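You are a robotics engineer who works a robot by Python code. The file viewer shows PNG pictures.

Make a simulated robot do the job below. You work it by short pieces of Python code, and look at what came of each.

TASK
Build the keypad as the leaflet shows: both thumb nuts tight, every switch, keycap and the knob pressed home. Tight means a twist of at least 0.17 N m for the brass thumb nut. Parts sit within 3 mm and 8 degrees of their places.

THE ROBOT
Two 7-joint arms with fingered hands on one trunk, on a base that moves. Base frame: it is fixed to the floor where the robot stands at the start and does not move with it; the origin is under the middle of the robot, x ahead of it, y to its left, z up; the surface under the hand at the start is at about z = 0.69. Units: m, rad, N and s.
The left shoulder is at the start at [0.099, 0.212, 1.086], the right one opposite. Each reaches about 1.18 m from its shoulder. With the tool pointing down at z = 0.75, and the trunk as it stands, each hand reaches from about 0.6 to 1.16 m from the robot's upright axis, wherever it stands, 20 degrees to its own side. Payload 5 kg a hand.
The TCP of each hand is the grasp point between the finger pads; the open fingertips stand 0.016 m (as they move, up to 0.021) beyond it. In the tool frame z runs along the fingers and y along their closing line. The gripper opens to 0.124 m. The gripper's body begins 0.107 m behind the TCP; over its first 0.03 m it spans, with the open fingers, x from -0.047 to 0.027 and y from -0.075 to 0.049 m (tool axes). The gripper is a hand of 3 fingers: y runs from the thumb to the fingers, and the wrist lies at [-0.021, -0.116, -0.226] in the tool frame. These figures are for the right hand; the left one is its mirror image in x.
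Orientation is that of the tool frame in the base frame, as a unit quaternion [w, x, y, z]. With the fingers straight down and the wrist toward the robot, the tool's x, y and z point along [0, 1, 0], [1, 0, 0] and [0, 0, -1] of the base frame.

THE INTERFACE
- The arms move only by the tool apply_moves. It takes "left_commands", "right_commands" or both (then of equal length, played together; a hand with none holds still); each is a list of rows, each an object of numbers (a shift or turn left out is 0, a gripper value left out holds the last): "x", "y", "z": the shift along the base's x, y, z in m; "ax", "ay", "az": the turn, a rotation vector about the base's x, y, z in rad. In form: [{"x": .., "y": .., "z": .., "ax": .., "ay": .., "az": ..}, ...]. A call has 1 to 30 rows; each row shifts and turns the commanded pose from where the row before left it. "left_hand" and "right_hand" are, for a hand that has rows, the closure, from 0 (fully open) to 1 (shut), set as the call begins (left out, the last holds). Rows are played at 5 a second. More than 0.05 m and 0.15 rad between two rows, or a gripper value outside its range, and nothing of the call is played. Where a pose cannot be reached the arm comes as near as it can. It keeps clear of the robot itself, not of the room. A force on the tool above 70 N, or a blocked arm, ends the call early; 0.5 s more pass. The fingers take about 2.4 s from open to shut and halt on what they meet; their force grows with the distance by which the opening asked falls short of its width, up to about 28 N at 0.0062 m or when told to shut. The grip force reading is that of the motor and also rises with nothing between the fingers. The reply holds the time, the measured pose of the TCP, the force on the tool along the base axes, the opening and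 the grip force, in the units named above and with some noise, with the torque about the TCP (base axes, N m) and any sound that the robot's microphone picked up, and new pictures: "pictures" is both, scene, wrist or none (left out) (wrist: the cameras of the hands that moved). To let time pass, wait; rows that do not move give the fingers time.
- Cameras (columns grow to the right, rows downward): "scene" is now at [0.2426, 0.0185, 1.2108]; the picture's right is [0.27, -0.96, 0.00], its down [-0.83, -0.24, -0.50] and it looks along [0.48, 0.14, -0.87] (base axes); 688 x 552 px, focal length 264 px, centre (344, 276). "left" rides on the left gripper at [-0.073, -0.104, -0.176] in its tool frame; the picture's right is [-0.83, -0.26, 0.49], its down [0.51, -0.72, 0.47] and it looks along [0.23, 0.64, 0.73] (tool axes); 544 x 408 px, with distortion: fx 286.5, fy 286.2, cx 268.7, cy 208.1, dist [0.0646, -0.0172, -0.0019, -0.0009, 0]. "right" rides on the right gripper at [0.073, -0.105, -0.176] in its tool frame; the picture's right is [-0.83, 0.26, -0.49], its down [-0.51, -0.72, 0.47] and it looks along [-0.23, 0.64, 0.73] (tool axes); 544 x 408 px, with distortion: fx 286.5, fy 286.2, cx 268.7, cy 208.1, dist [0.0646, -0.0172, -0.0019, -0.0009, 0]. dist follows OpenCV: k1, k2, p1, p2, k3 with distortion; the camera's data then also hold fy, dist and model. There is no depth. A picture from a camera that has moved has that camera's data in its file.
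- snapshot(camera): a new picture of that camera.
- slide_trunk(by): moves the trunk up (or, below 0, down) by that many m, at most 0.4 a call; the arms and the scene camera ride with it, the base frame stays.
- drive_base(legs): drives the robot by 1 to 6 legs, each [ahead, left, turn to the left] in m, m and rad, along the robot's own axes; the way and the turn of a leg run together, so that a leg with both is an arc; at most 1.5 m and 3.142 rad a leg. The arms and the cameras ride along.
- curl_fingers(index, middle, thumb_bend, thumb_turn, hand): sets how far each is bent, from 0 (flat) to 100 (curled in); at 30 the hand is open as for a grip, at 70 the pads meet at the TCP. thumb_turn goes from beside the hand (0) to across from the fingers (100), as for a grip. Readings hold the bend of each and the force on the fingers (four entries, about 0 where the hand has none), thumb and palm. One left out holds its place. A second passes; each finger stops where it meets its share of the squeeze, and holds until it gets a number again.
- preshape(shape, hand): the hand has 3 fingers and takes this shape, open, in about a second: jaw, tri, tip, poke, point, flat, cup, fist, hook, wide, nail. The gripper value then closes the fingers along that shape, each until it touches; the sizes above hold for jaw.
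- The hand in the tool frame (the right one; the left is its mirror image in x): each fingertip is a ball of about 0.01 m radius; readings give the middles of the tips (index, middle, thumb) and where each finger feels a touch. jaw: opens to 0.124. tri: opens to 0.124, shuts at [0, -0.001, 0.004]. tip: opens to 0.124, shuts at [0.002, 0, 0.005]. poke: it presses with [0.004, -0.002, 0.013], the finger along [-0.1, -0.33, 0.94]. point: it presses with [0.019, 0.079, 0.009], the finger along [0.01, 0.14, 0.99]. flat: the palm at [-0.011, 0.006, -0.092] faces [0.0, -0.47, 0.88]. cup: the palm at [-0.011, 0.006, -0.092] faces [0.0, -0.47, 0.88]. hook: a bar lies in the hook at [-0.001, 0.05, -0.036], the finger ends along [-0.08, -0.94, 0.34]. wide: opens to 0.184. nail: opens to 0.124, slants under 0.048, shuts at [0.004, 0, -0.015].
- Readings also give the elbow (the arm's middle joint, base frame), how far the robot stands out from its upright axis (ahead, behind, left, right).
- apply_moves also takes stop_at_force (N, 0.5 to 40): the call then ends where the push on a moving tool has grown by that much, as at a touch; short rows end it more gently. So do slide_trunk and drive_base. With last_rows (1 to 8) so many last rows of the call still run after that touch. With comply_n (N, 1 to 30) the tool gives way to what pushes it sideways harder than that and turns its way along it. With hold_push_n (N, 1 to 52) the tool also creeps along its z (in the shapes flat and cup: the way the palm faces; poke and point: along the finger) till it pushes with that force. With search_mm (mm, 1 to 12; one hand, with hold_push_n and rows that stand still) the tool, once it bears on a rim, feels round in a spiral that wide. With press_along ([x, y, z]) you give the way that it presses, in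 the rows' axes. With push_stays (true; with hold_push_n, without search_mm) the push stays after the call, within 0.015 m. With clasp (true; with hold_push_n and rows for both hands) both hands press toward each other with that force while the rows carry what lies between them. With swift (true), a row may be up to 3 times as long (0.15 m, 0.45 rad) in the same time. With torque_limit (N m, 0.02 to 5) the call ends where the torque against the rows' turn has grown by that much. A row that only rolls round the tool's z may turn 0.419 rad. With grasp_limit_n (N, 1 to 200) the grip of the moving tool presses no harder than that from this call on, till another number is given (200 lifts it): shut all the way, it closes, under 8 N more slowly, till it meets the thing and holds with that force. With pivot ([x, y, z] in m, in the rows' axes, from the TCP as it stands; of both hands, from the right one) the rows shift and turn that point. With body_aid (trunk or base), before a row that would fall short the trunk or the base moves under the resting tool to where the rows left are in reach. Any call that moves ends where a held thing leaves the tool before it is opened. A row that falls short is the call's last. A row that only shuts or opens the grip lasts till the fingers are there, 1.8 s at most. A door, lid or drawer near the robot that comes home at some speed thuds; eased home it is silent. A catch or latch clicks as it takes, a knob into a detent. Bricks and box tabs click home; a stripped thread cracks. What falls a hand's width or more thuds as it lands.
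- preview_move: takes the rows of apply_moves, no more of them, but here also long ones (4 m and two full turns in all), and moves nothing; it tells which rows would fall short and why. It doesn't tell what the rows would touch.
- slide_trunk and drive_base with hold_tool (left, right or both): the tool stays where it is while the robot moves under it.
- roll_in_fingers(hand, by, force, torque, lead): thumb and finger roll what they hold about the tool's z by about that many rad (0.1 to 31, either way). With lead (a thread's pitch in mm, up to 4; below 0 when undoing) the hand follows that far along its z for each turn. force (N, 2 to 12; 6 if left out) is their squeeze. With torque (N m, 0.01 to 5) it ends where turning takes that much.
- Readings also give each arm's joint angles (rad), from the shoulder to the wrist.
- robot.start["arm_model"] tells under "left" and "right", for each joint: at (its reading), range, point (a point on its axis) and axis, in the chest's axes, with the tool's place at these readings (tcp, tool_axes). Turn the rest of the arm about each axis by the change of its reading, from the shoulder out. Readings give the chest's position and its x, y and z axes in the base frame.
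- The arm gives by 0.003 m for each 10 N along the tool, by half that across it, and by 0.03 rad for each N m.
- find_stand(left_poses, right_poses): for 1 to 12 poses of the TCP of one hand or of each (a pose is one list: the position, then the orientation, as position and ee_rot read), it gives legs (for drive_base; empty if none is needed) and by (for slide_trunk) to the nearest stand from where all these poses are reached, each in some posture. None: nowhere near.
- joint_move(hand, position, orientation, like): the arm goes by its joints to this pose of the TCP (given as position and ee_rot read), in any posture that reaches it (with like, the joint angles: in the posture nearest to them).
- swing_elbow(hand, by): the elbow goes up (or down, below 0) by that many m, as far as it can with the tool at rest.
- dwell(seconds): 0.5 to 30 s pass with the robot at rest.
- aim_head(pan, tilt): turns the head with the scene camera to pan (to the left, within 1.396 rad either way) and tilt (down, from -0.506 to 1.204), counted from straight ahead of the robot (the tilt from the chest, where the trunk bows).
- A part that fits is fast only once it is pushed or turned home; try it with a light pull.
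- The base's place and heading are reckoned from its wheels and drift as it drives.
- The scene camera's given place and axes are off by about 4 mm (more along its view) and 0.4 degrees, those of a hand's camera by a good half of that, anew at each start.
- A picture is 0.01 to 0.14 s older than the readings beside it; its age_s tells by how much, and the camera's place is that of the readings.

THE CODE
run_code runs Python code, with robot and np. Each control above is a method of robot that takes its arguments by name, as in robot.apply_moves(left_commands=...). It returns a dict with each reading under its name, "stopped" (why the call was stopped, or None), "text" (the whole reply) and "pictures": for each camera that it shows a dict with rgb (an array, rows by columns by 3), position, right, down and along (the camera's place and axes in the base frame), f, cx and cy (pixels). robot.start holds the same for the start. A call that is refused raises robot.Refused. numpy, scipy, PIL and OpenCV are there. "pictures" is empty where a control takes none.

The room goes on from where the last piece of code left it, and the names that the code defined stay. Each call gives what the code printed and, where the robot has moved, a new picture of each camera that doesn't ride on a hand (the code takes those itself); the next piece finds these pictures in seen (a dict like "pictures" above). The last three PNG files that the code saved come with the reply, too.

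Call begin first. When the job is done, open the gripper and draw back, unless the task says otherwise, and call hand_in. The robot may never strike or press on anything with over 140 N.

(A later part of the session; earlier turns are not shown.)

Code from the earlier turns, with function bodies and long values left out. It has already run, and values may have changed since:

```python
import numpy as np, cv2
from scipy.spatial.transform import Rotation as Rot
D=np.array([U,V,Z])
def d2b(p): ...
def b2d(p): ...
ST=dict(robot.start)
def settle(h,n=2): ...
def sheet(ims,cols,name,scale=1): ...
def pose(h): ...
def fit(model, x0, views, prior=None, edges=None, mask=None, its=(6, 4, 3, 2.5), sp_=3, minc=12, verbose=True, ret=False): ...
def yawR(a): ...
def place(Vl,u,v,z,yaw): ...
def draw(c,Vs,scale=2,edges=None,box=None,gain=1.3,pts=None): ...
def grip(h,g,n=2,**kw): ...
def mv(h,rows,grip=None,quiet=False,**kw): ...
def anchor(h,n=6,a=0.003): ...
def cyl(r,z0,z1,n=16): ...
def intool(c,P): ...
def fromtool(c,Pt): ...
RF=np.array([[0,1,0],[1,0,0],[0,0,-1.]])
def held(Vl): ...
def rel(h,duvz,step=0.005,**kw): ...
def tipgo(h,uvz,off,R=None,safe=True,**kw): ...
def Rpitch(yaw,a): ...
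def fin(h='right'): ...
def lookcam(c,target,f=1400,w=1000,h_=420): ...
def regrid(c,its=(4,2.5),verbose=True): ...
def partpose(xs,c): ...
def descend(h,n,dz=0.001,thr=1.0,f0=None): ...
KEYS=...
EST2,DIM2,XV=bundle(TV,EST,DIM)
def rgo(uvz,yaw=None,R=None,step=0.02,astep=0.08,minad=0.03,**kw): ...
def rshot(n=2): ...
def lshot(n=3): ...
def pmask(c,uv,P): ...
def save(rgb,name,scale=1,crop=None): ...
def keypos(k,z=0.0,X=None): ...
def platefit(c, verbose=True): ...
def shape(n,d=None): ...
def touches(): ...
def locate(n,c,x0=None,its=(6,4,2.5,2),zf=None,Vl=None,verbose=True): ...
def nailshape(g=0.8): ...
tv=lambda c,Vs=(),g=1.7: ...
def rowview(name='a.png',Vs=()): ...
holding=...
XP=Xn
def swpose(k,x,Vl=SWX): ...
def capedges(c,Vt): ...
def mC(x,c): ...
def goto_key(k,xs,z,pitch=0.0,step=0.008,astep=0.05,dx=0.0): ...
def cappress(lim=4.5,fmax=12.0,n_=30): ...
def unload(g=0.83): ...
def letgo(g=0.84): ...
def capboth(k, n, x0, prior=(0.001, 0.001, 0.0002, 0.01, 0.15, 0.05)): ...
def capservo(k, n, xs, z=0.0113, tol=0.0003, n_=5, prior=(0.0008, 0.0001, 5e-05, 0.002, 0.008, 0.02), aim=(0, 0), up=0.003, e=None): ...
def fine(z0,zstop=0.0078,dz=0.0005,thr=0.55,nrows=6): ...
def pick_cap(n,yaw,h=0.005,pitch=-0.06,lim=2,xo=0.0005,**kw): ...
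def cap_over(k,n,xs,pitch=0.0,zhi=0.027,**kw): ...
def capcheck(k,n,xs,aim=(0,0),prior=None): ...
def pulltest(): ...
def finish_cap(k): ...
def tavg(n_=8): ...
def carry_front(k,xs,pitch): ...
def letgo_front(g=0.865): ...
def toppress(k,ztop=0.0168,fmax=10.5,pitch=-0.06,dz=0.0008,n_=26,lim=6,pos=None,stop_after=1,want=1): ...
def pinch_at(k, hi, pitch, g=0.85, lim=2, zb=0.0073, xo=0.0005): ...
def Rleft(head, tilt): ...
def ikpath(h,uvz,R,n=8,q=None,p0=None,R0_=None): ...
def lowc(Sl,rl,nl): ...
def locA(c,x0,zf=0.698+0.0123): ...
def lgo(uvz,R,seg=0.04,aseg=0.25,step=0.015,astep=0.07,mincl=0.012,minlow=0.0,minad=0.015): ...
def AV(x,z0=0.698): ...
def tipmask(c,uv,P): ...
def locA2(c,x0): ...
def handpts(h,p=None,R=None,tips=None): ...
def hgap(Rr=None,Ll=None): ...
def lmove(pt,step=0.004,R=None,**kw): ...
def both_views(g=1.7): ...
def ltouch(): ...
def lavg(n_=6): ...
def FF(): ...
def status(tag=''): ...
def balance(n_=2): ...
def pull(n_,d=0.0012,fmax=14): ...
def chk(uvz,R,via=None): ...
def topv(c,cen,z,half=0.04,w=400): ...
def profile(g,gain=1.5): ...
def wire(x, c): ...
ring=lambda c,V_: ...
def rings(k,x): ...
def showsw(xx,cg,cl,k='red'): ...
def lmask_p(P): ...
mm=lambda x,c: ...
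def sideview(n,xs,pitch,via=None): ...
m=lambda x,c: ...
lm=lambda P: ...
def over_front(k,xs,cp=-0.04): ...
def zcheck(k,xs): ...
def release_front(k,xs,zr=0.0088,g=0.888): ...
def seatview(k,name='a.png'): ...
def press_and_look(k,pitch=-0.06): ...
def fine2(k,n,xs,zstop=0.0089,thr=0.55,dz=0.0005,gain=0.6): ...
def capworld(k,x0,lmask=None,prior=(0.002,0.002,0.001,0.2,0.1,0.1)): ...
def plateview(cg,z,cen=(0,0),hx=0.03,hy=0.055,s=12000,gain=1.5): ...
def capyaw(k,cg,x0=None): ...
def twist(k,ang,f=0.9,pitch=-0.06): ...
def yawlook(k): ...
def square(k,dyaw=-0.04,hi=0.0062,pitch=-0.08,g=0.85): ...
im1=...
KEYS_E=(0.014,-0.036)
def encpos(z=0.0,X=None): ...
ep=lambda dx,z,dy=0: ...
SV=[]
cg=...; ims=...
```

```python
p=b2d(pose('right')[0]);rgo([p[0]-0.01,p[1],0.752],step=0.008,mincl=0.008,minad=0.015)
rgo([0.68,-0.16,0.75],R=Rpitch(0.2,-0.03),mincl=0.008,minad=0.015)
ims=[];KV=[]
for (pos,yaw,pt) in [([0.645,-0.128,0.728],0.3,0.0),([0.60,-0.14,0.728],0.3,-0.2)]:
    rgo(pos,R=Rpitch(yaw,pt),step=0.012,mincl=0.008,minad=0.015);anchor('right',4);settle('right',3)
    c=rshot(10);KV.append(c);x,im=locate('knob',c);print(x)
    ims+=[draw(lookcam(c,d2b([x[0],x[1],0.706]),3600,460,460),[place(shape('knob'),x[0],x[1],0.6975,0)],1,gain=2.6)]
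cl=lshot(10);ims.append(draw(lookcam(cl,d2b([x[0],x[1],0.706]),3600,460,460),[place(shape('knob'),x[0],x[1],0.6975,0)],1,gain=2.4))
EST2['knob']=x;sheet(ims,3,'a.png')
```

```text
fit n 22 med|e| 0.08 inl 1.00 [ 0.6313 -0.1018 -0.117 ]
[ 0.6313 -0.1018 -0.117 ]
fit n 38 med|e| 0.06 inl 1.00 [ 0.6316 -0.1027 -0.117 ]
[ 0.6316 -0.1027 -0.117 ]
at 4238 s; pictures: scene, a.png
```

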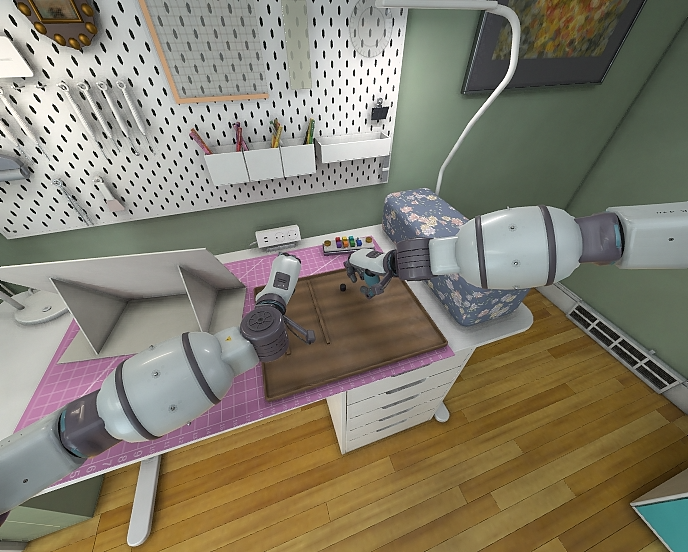

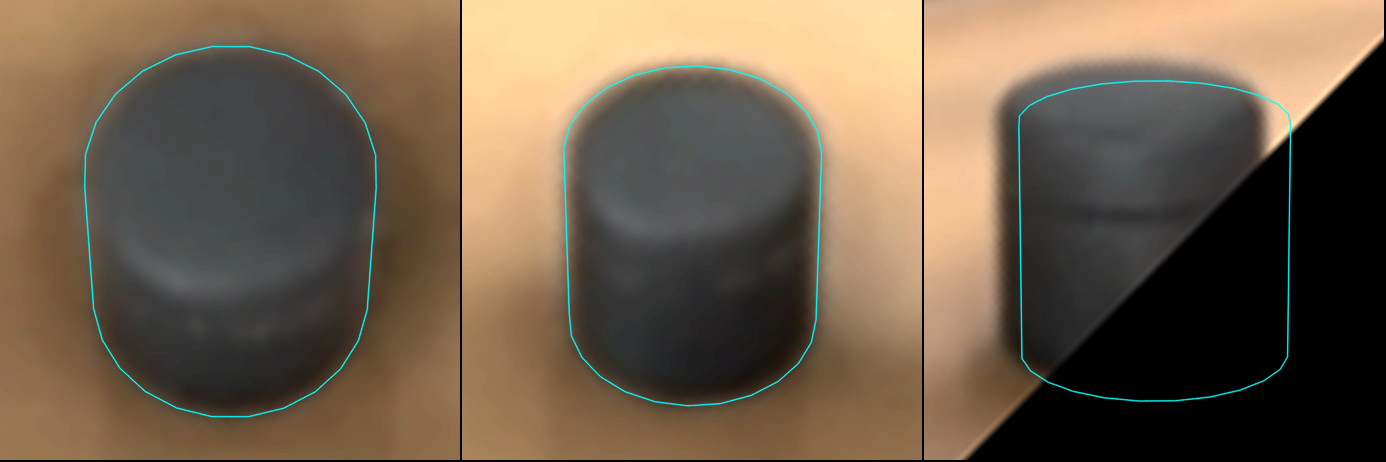

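```python
OK_=np.array([0.002,-0.0034,-0.0053]);RK=Rpitch(0.3,0.0);x=np.array([0.6314,-0.102,0]);grip('right',0.84,3)
tipgo('right',[x[0],x[1],0.698+0.030],OK_,R=RK,step=0.008,mincl=0.008)
tipgo('right',[x[0],x[1],0.698+0.021],OK_,R=RK,step=0.003,mincl=0.008);settle('right',3)
c=rshot(5);x,im=locate('knob',c,x);ims=[im]
tipgo('right',[x[0],x[1],0.698+0.018],OK_,R=RK,step=0.002,mincl=0.008)
descend('right',6,0.0009,0.35);settle('right',3)
c=rshot(5);x,im=locate('knob',c,x);ims.append(im);p,R=c['tool']
xt=np.r_[intool(c,d2b([x[0],x[1],0.6975])),Rot.from_matrix(R.T@D.T@yawR(0.3)@RF.T).as_rotvec()];print('xt',(xt*1000).round(1),'nail level',((p+R@OK_)[2]-0.698)*1000)
sheet(ims+[tv(c)],3,'a.png')
```

```text
fit n 16 med|e| 0.04 inl 0.94 [ 0.6317 -0.1023 -0.    ]
[([0.1, 0.1, 0.0], -0.8), ([0.0, 0.0, 0.0], 0.8), ([0.0, 0.0, 0.0], 0.4), ([0.1, 0.1, 0.0], -0.2), ([0.0, 0.1, 0.0], 0.4), ([0.0, 0.0, 0.0], -0.4)]
fit n 13 med|e| 0.07 inl 0.92 [ 0.6317 -0.1025 -0.    ]
xt [ 1.9 -3.7  7.5  0.3  0.6 -0.9] nail level 12.290179773988385
at 4247 s; pictures: scene, a.png
```

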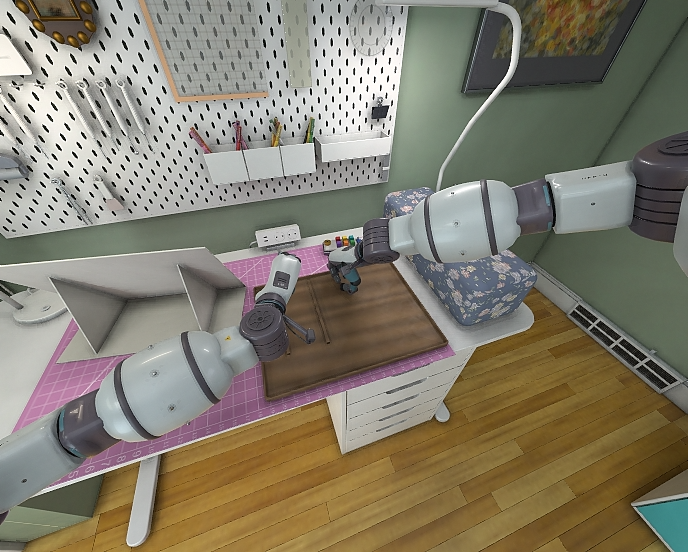

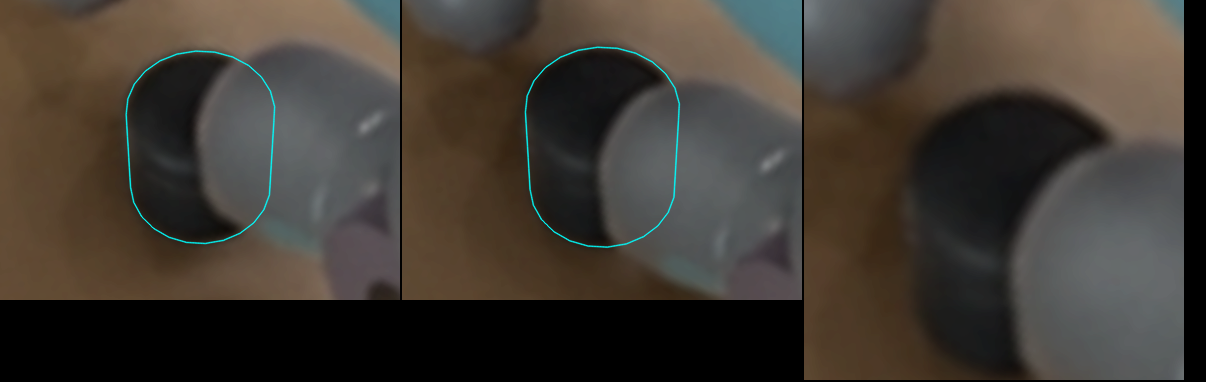

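```python
grip('right',1.0,10,grasp_limit_n=3);grip('right',1.0,3);fin();holding(0.7);print(touches())
KVl=shape('knob')
def knobfit(c,x0,prior=(0.001,0.001,0.0001,0.003,0.003,0.0001)):
    return fit(held(KVl),x0,[c],prior=list(prior),mask=pmask,its=(3,2,1.5),sp_=0.8,minc=10,verbose=False)
c1=rshot(3);ims=[tv(c1,[held(KVl)(xt,c1)],2.2)]
rel('right',[0,0,0.004],0.001);settle('right',3);holding(0.7);tavg(3)
for i in range(3):
    c3=rshot(4);xk=knobfit(c3,xt);print((xk*1000).round(1));ims.append(tv(c3,[held(KVl)(xk,c3)],2.2))
    if i<2: mv('right',[dict(x=0.002),dict(x=-0.002)]*5+[dict(y=0.002),dict(y=-0.002)]*5+[dict(x=0)]*2);fin();tavg(3)
sheet(ims,4,'a.png')
```

```text
gap 0.0096 ff [3.0, 0.1, 0.0, 0.0, 2.6, 0.0] tips [[5.3, 14.1, -14.2], [3.5, -18.3, -15.8]] z 0.7045 F [-0.1, 0.5, 1.2] grip 3.1 t 4250.1
[[0.0021, 0.0067, -0.0055], None, [0.0019, -0.0105, -0.0054]]
touch [[2.0, 6.6, -5.8], [1.7, -10.0, -6.1]] width 16.6 mid -1.72 gap 0.0095 t 4252.7
[ 1.7 -3.7  7.5  0.3  0.8 -0.9]
  gap 0.0094 ff [2.4, 0.0, 0.0, 0.0, 2.4, 0.1] tips [[5.3, 14.1, -14.2], [3.5, -18.3, -15.8]] z 0.7083 F [0.0, -0.4, 0.8] grip 3.3 t 4257.2
touch [[1.9, 6.6, -6.4], [2.1, -10.3, -5.6]] width 16.8 mid -1.85 gap 0.0094 t 4258.1
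[ 1.7 -3.7  7.5  0.3  0.8 -0.9]
  gap 0.0094 ff [2.5, 0.0, 0.0, 0.0, 2.5, 0.1] tips [[5.3, 14.1, -14.2], [3.5, -18.3, -15.8]] z 0.708 F [0.3, 0.2, -0.2] grip 2.2 t 4262.6
touch [[2.0, 7.2, -5.9], [1.8, -9.9, -6.2]] width 17.1 mid -1.32 gap 0.0094 t 4263.5
[ 1.7 -3.7  7.5  0.3  0.8 -0.9]
at 4264 s; pictures: scene, a.png
```

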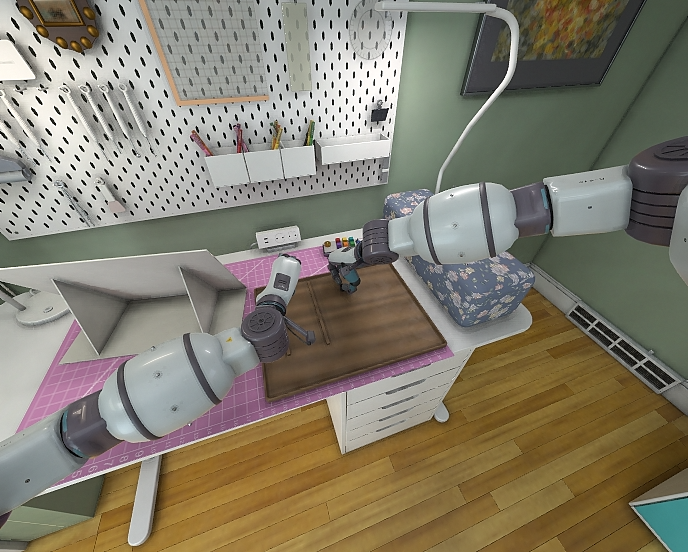

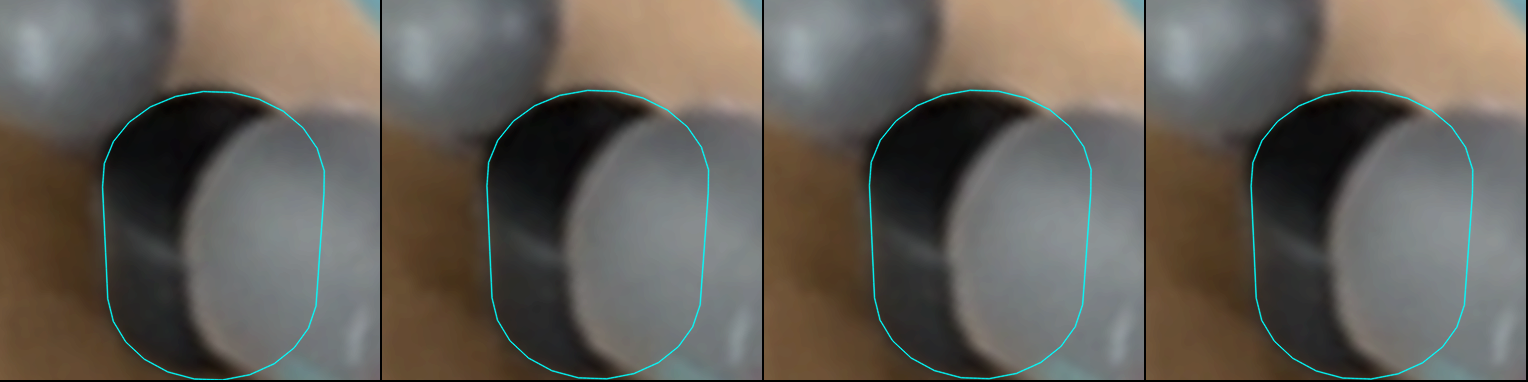

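```python
rgo([0.665,-0.125,0.722],R=Rpitch(0.45,0.0),step=0.004,astep=0.03,mincl=0.008,minad=0.015);holding(0.7);settle('right',3);tavg(3)
cg=regrid(rshot(4),verbose=False);cl=lshot(8);P=fromtool(cg,(0.002,-0.003,0.0))
m=lambda x,c:held(KVl)(x[:6],cg)+(x[6]*cl['right']+x[7]*cl['down'] if c['hand']=='left' else 0)
xf=fit(m,np.r_[xk,-0.0006,-0.0003],[cg,cl],prior=[0.001,0.001,0.0002,0.06,0.06,0.0001,0.002,0.001],mask=lambda c,uv,P:pmask(c,uv,P) if c['hand']=='right' else (P-cg['tool'][0])@cg['tool'][1][:,2]>-0.004,its=(2.5,2,1.5),sp_=0.8,minc=10);print((xf*1000).round(1))
sheet([draw(lookcam(cl,P,5000,560,480),[m(xf,cl)],1,gain=2.0),draw(lookcam(cl,P,5000,560,480),[],1,gain=2.6),tv(cg,[m(xf,cg)],2.2)],3,'a.png')
```

```text
touch [[2.1, 6.8, -6.2], [2.4, -9.3, -5.9]] width 16.1 mid -1.28 gap 0.0094 t 4267.5
fit n 67 med|e| 0.15 inl 0.76 [ 0.0021 -0.0037  0.0075  0.0512  0.0164 -0.0009 -0.0011 -0.0002]
[ 2.1 -3.7  7.5 51.2 16.4 -0.9 -1.1 -0.2]
at 4268 s; pictures: scene, a.png
```

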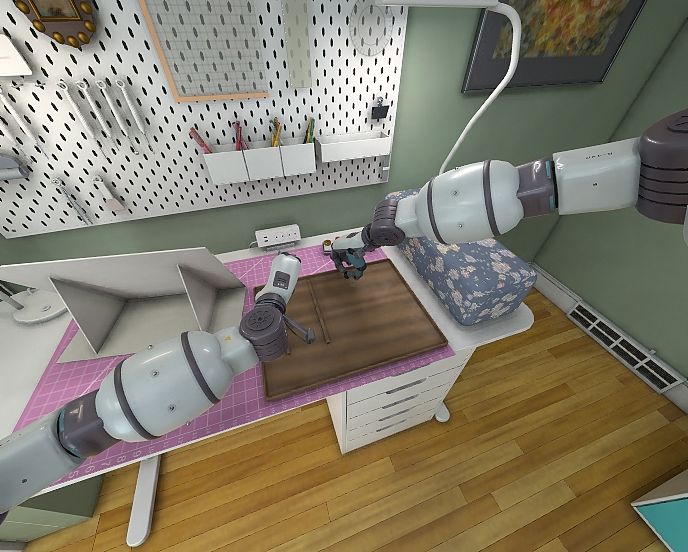

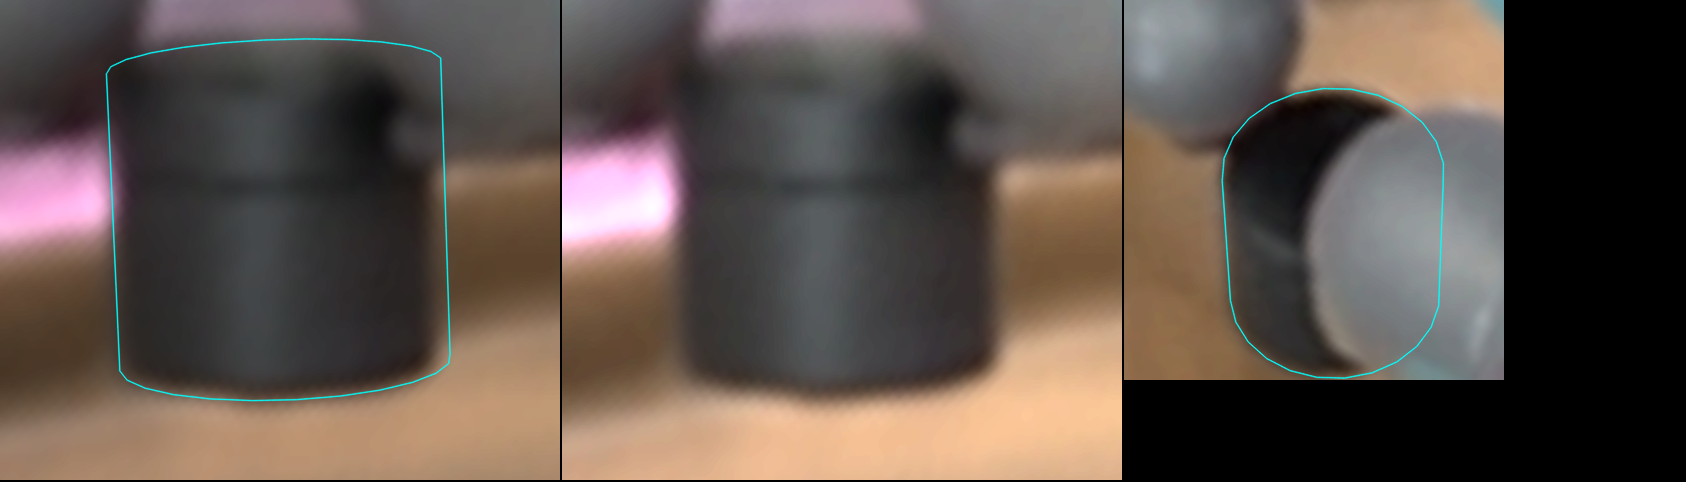

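```python
_kp0=keypos
def keypos(k,z=0.0,X=None): return encpos(z,X) if k=='enc' else _kp0(k,z,X)
xs=np.array([0.002,-0.0033,0.0075,0.015,0.0,0.0])
rgo([0.69,-0.145,0.738],R=Rpitch(0.25,0),step=0.005,astep=0.03,mincl=0.008,minad=0.015);holding(0.7)
rgo([0.76,-0.21,0.750],R=Rpitch(-0.17,0),step=0.007,astep=0.035,mincl=0.008,minad=0.015);holding(0.7)
goto_key('enc',xs,0.0235,pitch=0.0,step=0.006,astep=0.03);goto_key('enc',xs,0.0175,pitch=0.0,step=0.002);settle('right',2);tavg(4)
def kcheck():
    cg=regrid(rshot(4),verbose=False);X2=platefit(cg,False);e=b2d(partpose(xs,cg)[0])-encpos(0,X2);print('  e',((e@yawR(XP[3]))*1000).round(2),((X2-XP)*1000).round(1),touches());return cg,e
for i in range(5):
    mv('right',[dict(z=-0.0006)]*5+[dict(z=0)]*3);cg,e=kcheck()
    if np.abs(e[:2]).max()<0.0004 and e[2]>0.0135 or i==4: break
    rel('right',[-e[0]*0.9,-e[1]*0.9,0.003+0.0145-e[2]],0.0015)
xk2=knobfit(cg,xs);print('in hand',(xk2*1000).round(1))
cl=lshot(6);P=d2b(encpos(0.016));Vk=held(KVl)(xs,cg)
sheet([draw(lookcam(cl,P,6500,560,480),[Vk],1,gain=1.8,pts=np.array([d2b(encpos(0.0115))])),draw(lookcam(cg,P,2400,480,480),[Vk],1,gain=1.8)],2,'a.png')
```

```text
touch [[2.3, 6.5, -6.4], [2.0, -10.2, -5.9]] width 16.7 mid -1.83 gap 0.0094 t 4278.1
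  e [ 0.25 -0.36 15.08] [-0.2  0.  -0.  -0.1] [[0.0021, 0.0073, -0.0056], None, [0.0019, -0.0103, -0.0057]]
in hand [ 2.1 -3.4  7.5 14.8  0.2  0. ]
at 4280 s; pictures: scene, a.png
```

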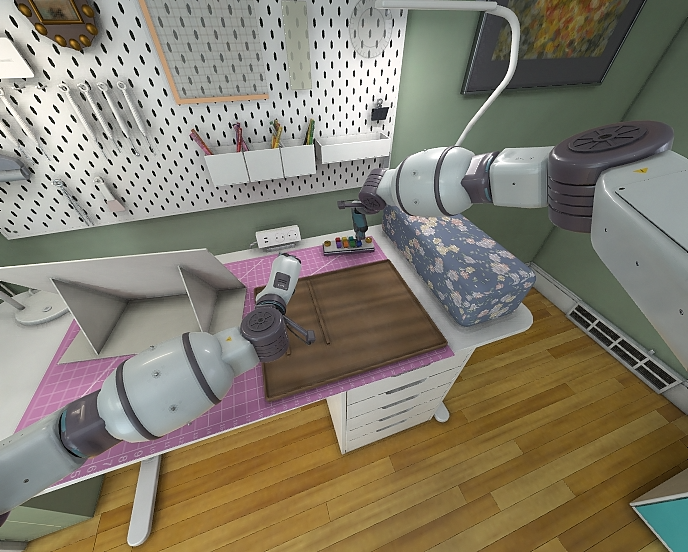

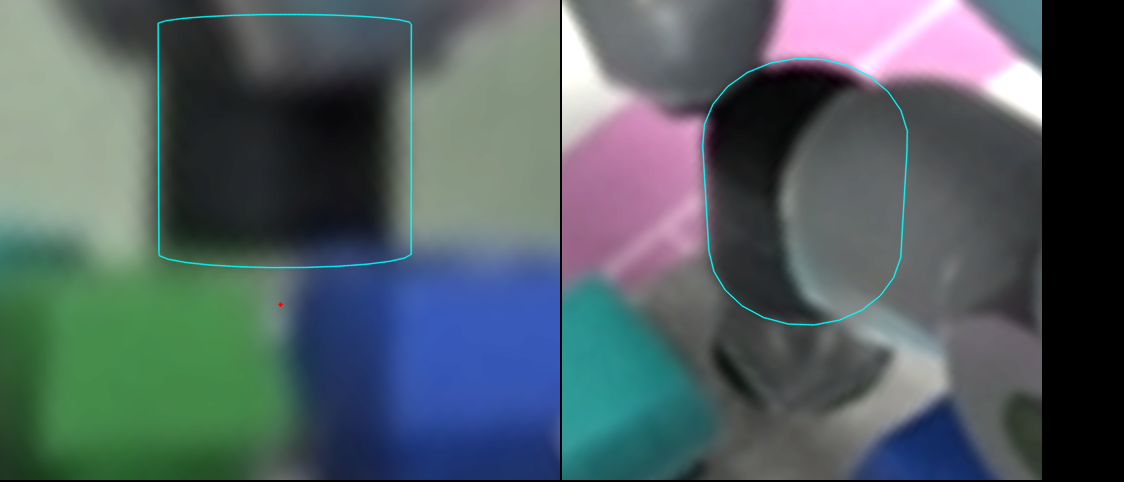

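```python
d=-0.6*e[:2]
for i in range(18):
    w=d2b([d[0],d[1],-0.0006]);r=mv('right',[dict(x=float(w[0]),y=float(w[1]),z=float(w[2]))]+[dict(z=0)]*5);F=b2d(np.array(ST['right_mean force']));ff=np.array(ST['right_finger forces'])
    cg=regrid(rshot(3),verbose=False);X2=platefit(cg,False);e=b2d(partpose(xs,cg)[0])-encpos(0,X2)
    print('  e',((e@yawR(XP[3]))*1000).round(2),F.round(2),ff[[0,4]],touches())
    if F[2]>0.6 or np.linalg.norm(F[:2])>1.0 or e[2]<0.0068: break
    d=-0.3*e[:2]*(np.linalg.norm(e[:2])>0.0005)
cl=lshot(6);P=d2b(encpos(0.016));Vk=held(KVl)(xs,cg)
sheet([draw(lookcam(cl,P,6500,560,480),[Vk],1,gain=1.8),draw(lookcam(cg,P,2400,480,480),[Vk],1,gain=1.8)],2,'a.png')
```

```text
e [ 0.23 -0.32 14.13] [ 0.09  0.04 -0.26] [2.4 2.4] [[0.0028, 0.0069, -0.0064], None, [0.0017, -0.0103, -0.0062]]
  e [ 0.24 -0.34 14.1 ] [-0.35  0.1  -0.08] [2.5 2.4] [[0.002, 0.007, -0.0057], None, [0.0015, -0.0101, -0.006]]
  e [ 0.24 -0.28 13.07] [-0.09 -0.27  0.08] [2.5 2.4] [[0.0021, 0.0066, -0.0061], None, [0.0014, -0.0103, -0.006]]
STOPPED: stopped in row 5 (right hand): the held thing left the tool; the commanded pose is now the measured one
  e [ 0.22  0.06 12.92] [-0.02  0.37  0.01] [0.  0.1] [None, None, None]
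  e [ 0.32  0.09 12.66] [ 0.29 -0.    0.06] [0.1 0. ] [None, None, None]
  e [ 0.35  0.17 11.64] [-0.14 -0.08  0.13] [0. 0.] [None, None, None]
  e [ 0.34  0.16 10.58] [ 0.09  0.06 -0.04] [0. 0.] [None, None, None]
  e [ 0.33  0.16 10.57] [-0.16  0.31  0.04] [0. 0.] [None, None, None]
  e [0.32 0.18 9.58] [-0.21  0.03 -0.06] [0. 0.] [None, None, None]
  e [0.31 0.17 9.59] [ 0.3  -0.05 -0.13] [0.1 0. ] [None, None, None]
  e [0.26 0.21 8.65] [ 0.11  0.07 -0.12] [0.  0.1] [None, None, None]
  e [0.27 0.19 8.64] [ 0.   -0.15 -0.05] [0.1 0. ] [None, None, None]
  e [0.31 0.22 7.69] [-0.18  0.08  0.1 ] [0. 0.] [None, None, None]
  e [ 0.13 -0.8   6.73] [-0.11  0.27 -0.05] [0.1 0. ] [None, None, None]
at 4298 s; pictures: scene, a.png
```

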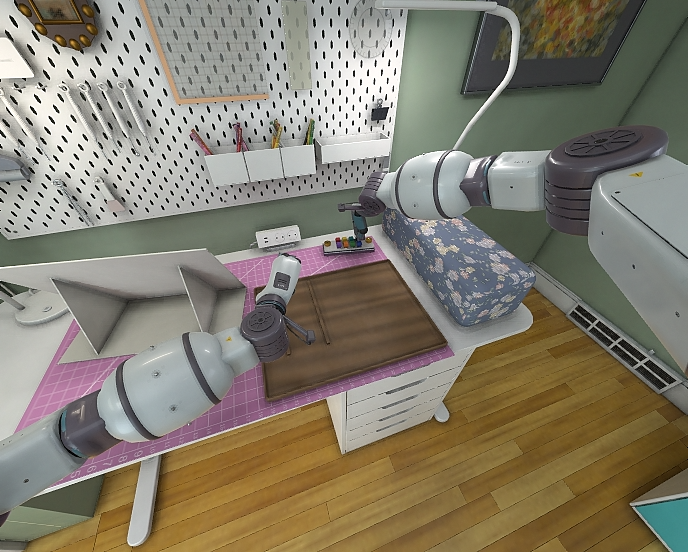

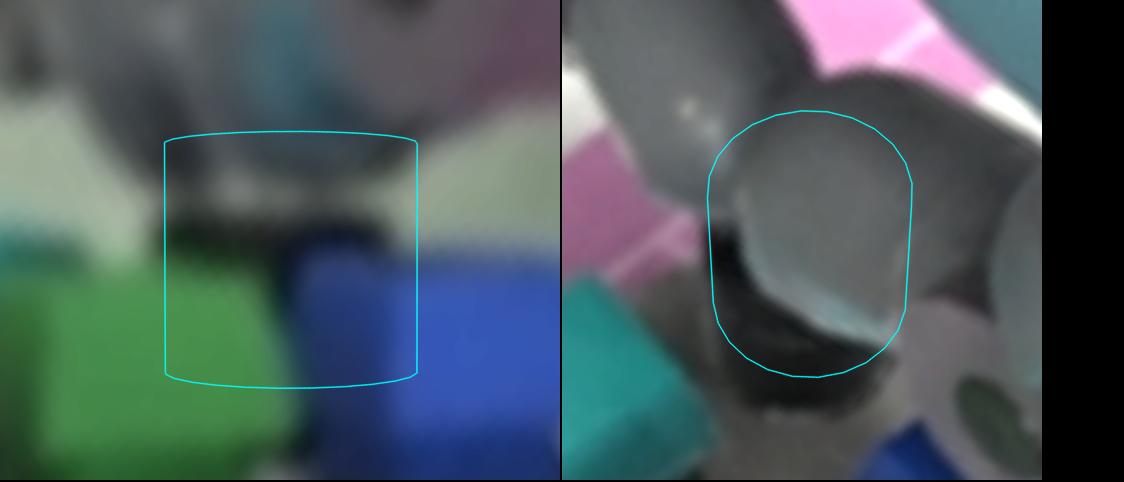

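```python
rel('right',[0,0,0.012],0.003)
rgo(ep(-0.006,0.03,-0.030),R=Rpitch(XP[3],-0.06),step=0.005,astep=0.04,mincl=0.008,minad=0.015);settle('right',3)
KV2=cyl(0.0085,0,0.016,24)
def knoblook(name='a.png'):
    cg=regrid(rshot(8),verbose=False);cl=lshot(10);P=d2b(encpos(0.011))
    m=lambda x,c:swpose('enc',x,KV2)+((-0.0004*c['down']-0.0004*c['right']) if c['hand']=='left' else 0)
    xx=fit(m,np.array([0,0,0.002,0,0,0.]),[cg,cl],prior=[0.002,0.002,0.002,0.05,0.05,0.0001],mask=lambda c,uv,P:pmask(c,uv,P) if c['hand']=='right' else P[:,2]>0.719+0.0165,its=(3,2,1.5),sp_=0.8,minc=12);print((xx*1000).round(1))
    sheet([draw(lookcam(cl,P,5500,640,480),[m(xx,cl)],1,gain=1.7),draw(lookcam(cg,P,2400,520,480),[m(xx,cg)],1,gain=1.6),draw(lookcam(cg,P,2400,520,480),[],1,gain=2.4)],3,name);return xx
xx=knoblook()
```

```text
fit n 59 med|e| 0.18 inl 0.98 [-0.0008  0.0003  0.0013  0.024   0.0861  0.    ]
[-0.8  0.3  1.3 24.  86.1  0. ]
at 4302 s; pictures: scene, a.png
```

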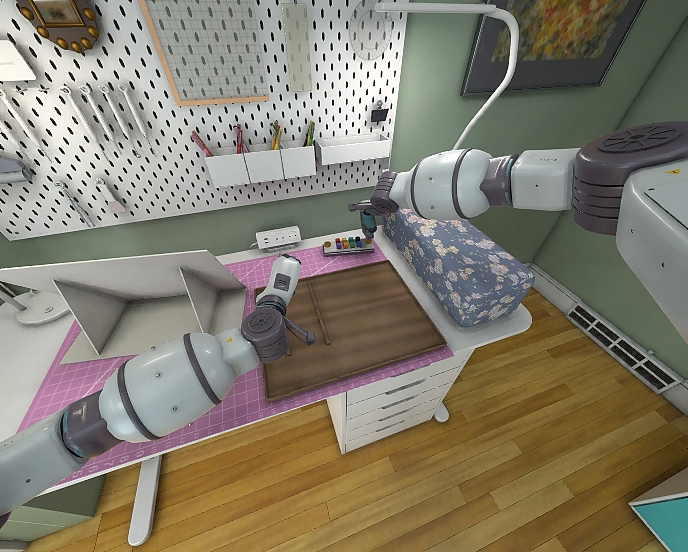

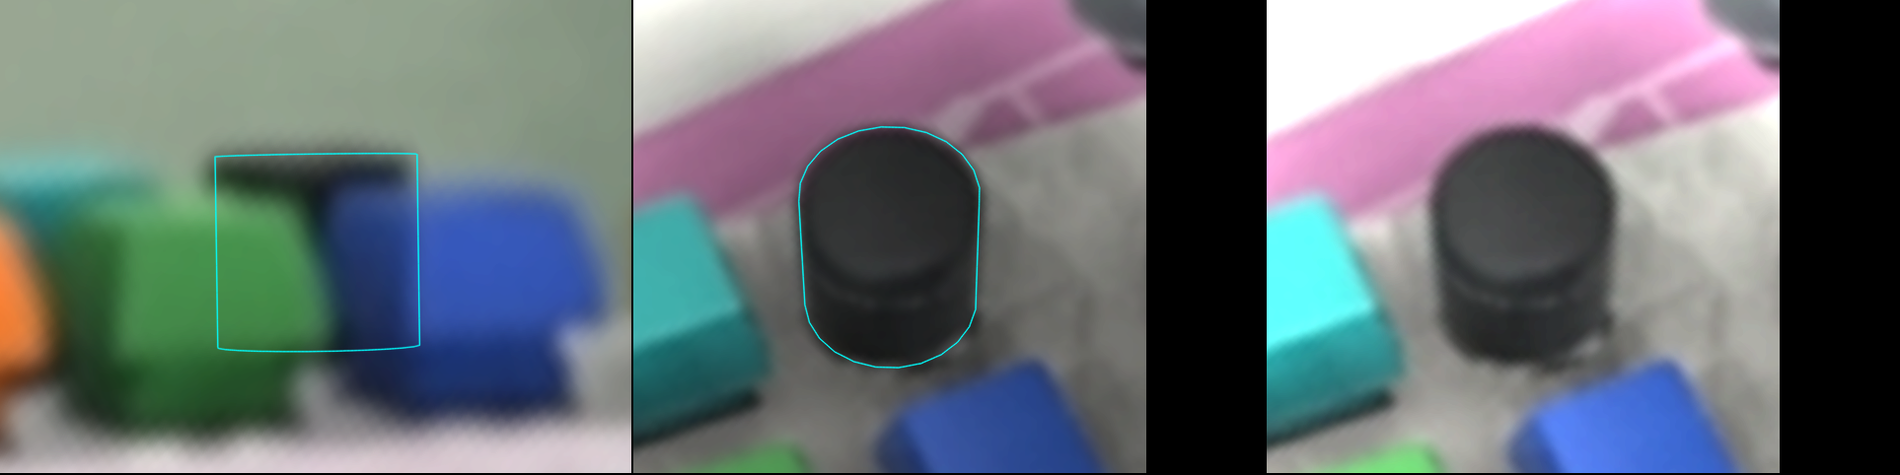

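```python
snd=toppress('enc',ztop=0.0178,pitch=0.0,fmax=13.0,n_=30)
rgo(ep(-0.006,0.03,-0.030),R=Rpitch(XP[3],-0.06),step=0.005,astep=0.04,mincl=0.008,minad=0.015);settle('right',3)
xx=knoblook()
```

```text
dz -0.7 z 0.7331 [-0.  -0.2  0.1] [0.  0.1 0. ] [[8.0, 6.0, -14.0], [3.0, -10.0, -18.0]]
  dz -1.5 z 0.7303 [ 0.2 -0.5 -0.1] [0.1 0.1 0.1] [[8.0, 6.0, -14.0], [3.0, -10.0, -18.0]]
  dz -2.3 z 0.7303 [0.3 0.1 0.5] [0.  0.  0.1] [[8.0, 6.0, -14.0], [3.0, -10.0, -18.0]]
  SOUND ['heard: snap']
  dz -3.1 z 0.7300 [0.4 0.3 2. ] [0. 0. 0.] [[8.0, 6.0, -14.0], [3.0, -10.0, -18.0]]
  dz -3.9 z 0.7298 [-0.2 -1.1  3.8] [0.1 0.1 0. ] [[8.0, 6.0, -14.0], [3.0, -10.0, -18.0]]
unloaded [-0.4 -0.5  0.6]
enc [('heard: snap', np.float64(2.0))]
fit n 56 med|e| 0.17 inl 0.98 [ 0.0001 -0.0003  0.0014  0.0067  0.038   0.    ]
[ 0.1 -0.3  1.4  6.7 38.   0. ]
at 4317 s; pictures: scene, a.png
```

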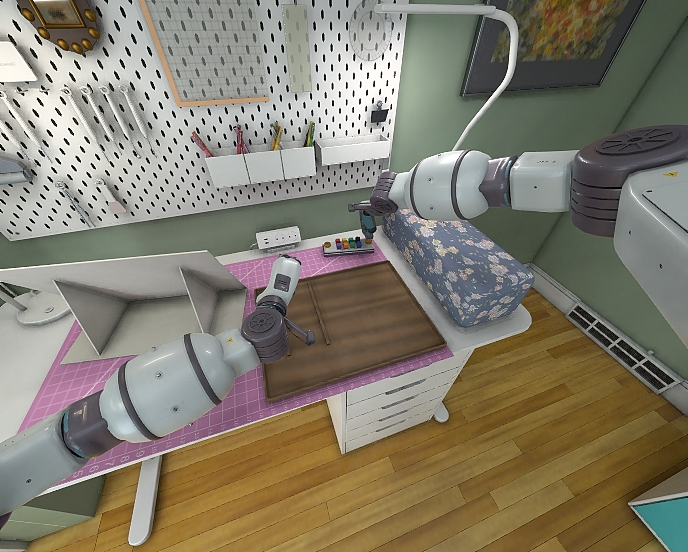

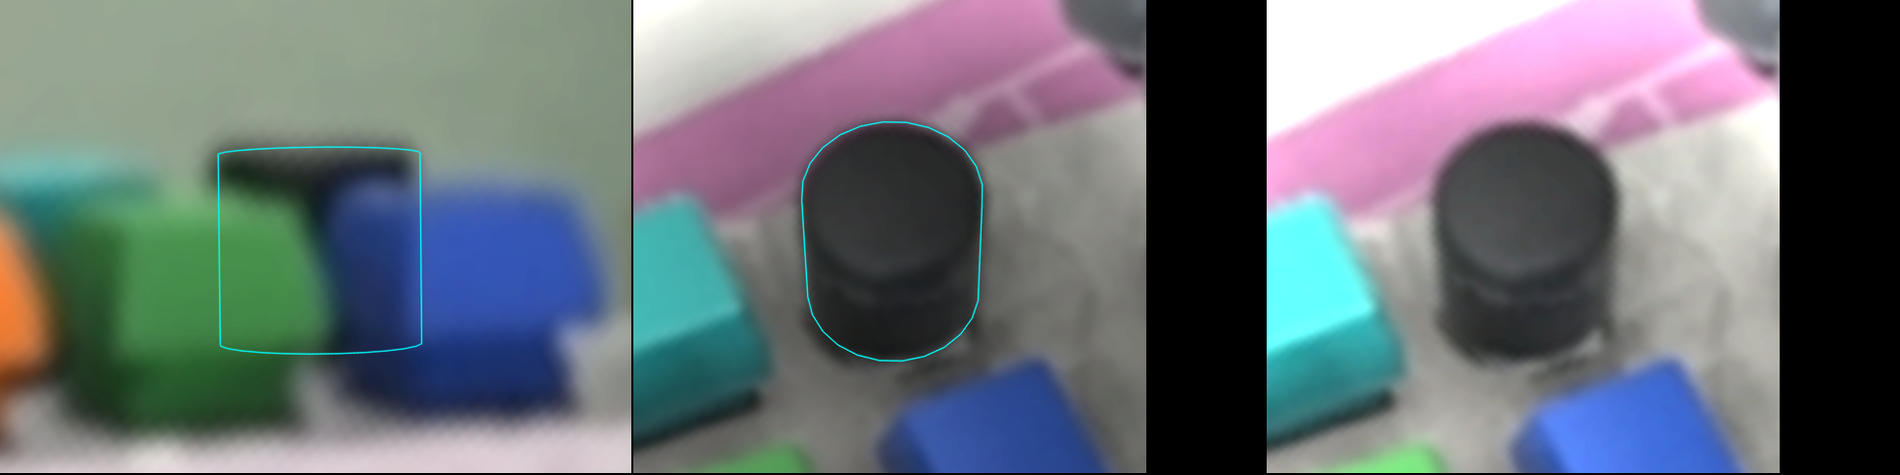

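```python
snd=toppress('enc',ztop=0.0176,pitch=0.0,fmax=9.5,n_=30)
rgo(ep(-0.006,0.03,-0.030),R=Rpitch(XP[3],-0.06),step=0.005,astep=0.04,mincl=0.008,minad=0.015);settle('right',3)
xx=knoblook()
```

```text
dz -0.8 z 0.7316 [-0.4 -0.2  1.1] [0. 0. 0.] [[8.0, 6.0, -14.0], [3.0, -10.0, -18.0]]
  dz -1.6 z 0.7315 [ 0.3 -0.4  2. ] [0. 0. 0.] [[8.0, 6.0, -14.0], [3.0, -10.0, -18.0]]
  dz -2.4 z 0.7300 [ 0.3 -0.7  3.2] [0.1 0.1 0.1] [[8.0, 6.0, -14.0], [3.0, -10.0, -18.0]]
  dz -3.2 z 0.7300 [ 0.8 -0.1  3.5] [0.1 0.  0.1] [[8.0, 6.0, -14.0], [3.0, -10.0, -18.0]]
  dz -4.0 z 0.7296 [-0.1 -0.3  4.7] [0.1 0.1 0. ] [[7.0, 5.0, -16.0], [3.0, -10.0, -18.0]]
  dz -4.8 z 0.7296 [-0.  -0.5  5.1] [0.  0.1 0. ] [[7.0, 5.0, -16.0], [3.0, -10.0, -18.0]]
  dz -5.6 z 0.7310 [-0.2 -1.   6.2] [0.  0.  0.1] [[7.0, 5.0, -16.0], [3.0, -10.0, -18.0]]
  dz -6.4 z 0.7308 [0.  0.8 7.4] [14.   0.1  0.1] [[7.0, 5.0, -16.0], [3.0, -10.0, -18.0]]
  dz -7.2 z 0.7307 [-0.7  0.2  7.7] [14.2  0.   0. ] [[7.0, 5.0, -16.0], [3.0, -10.0, -18.0]]
  dz -8.0 z 0.7306 [0.6 0.  9. ] [15.2  0.1  0.1] [[7.0, 5.0, -16.0], [3.0, -10.0, -18.0]]
  dz -8.8 z 0.7305 [ 1.6 -1.2 10.5] [16.5  0.1  0.1] [[7.0, 5.0, -16.0], [3.0, -10.0, -18.0]]
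unloaded [-0.4  0.   0.6]
enc []
fit n 55 med|e| 0.14 inl 0.96 [-0.0002 -0.0002  0.0015  0.0072  0.043   0.    ]
[-0.2 -0.2  1.5  7.2 43.   0. ]
at 4341 s; pictures: scene, a.png
```

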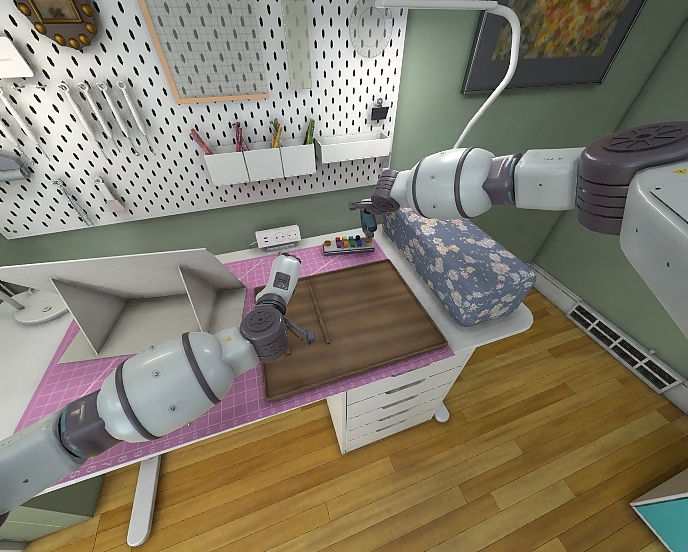

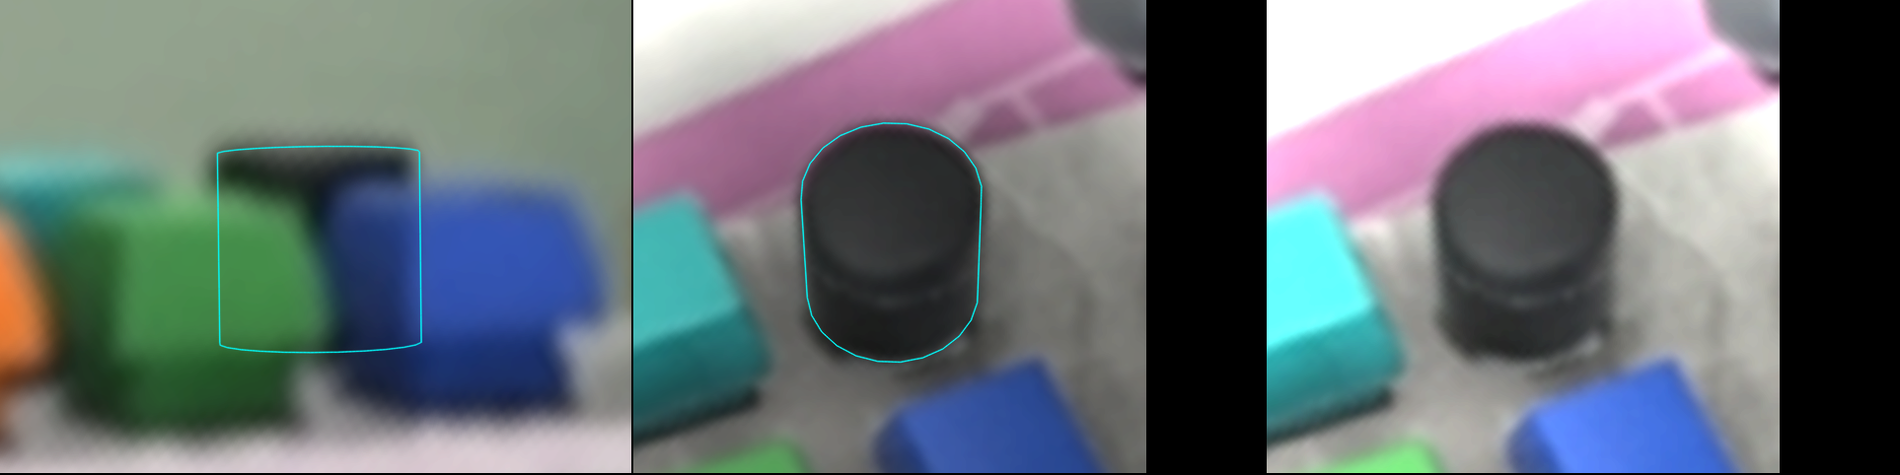

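```python
p=b2d(pose('right')[0]);rgo([p[0]-0.01,p[1],0.765],step=0.008,mincl=0.008,minad=0.015)
nailshape(0.6)
rgo([0.785,-0.285,0.775],R=Rpitch(0.0,-0.03),step=0.01,mincl=0.008,minad=0.015);anchor('right',4);settle('right',3)
cg=regrid(rshot(10));print(platefit(cg),XP)
im=plateview(cg,0.0168,hx=0.045,hy=0.10,s=9000,gain=1.25).copy()
for kk,(a,b) in KEYS.items():
    cv2.rectangle(im,(int((0.10-b-0.007)*9000),int((0.045-a-0.007)*9000)),(int((0.10-b+0.007)*9000),int((0.045-a+0.007)*9000)),(0,255,255),1)
cv2.circle(im,(int((0.10+0.036)*9000),int((0.045-0.014)*9000)),int(0.0085*9000),(0,255,255),1)
save(im,'a.png');rowview('b.png')
```

```text
regrid n 99 tool shift [0.42 0.14 0.18] rot [ 1.  -1.6 -1.5]
fit n 60 med|e| 0.10 inl 0.98 [ 0.82   -0.1842  0.7191 -0.1815]
[ 0.82   -0.1842  0.7191 -0.1815] [ 0.8203 -0.1839  0.719  -0.1825]
at 4350 s; pictures: scene, a.png, b.png
```

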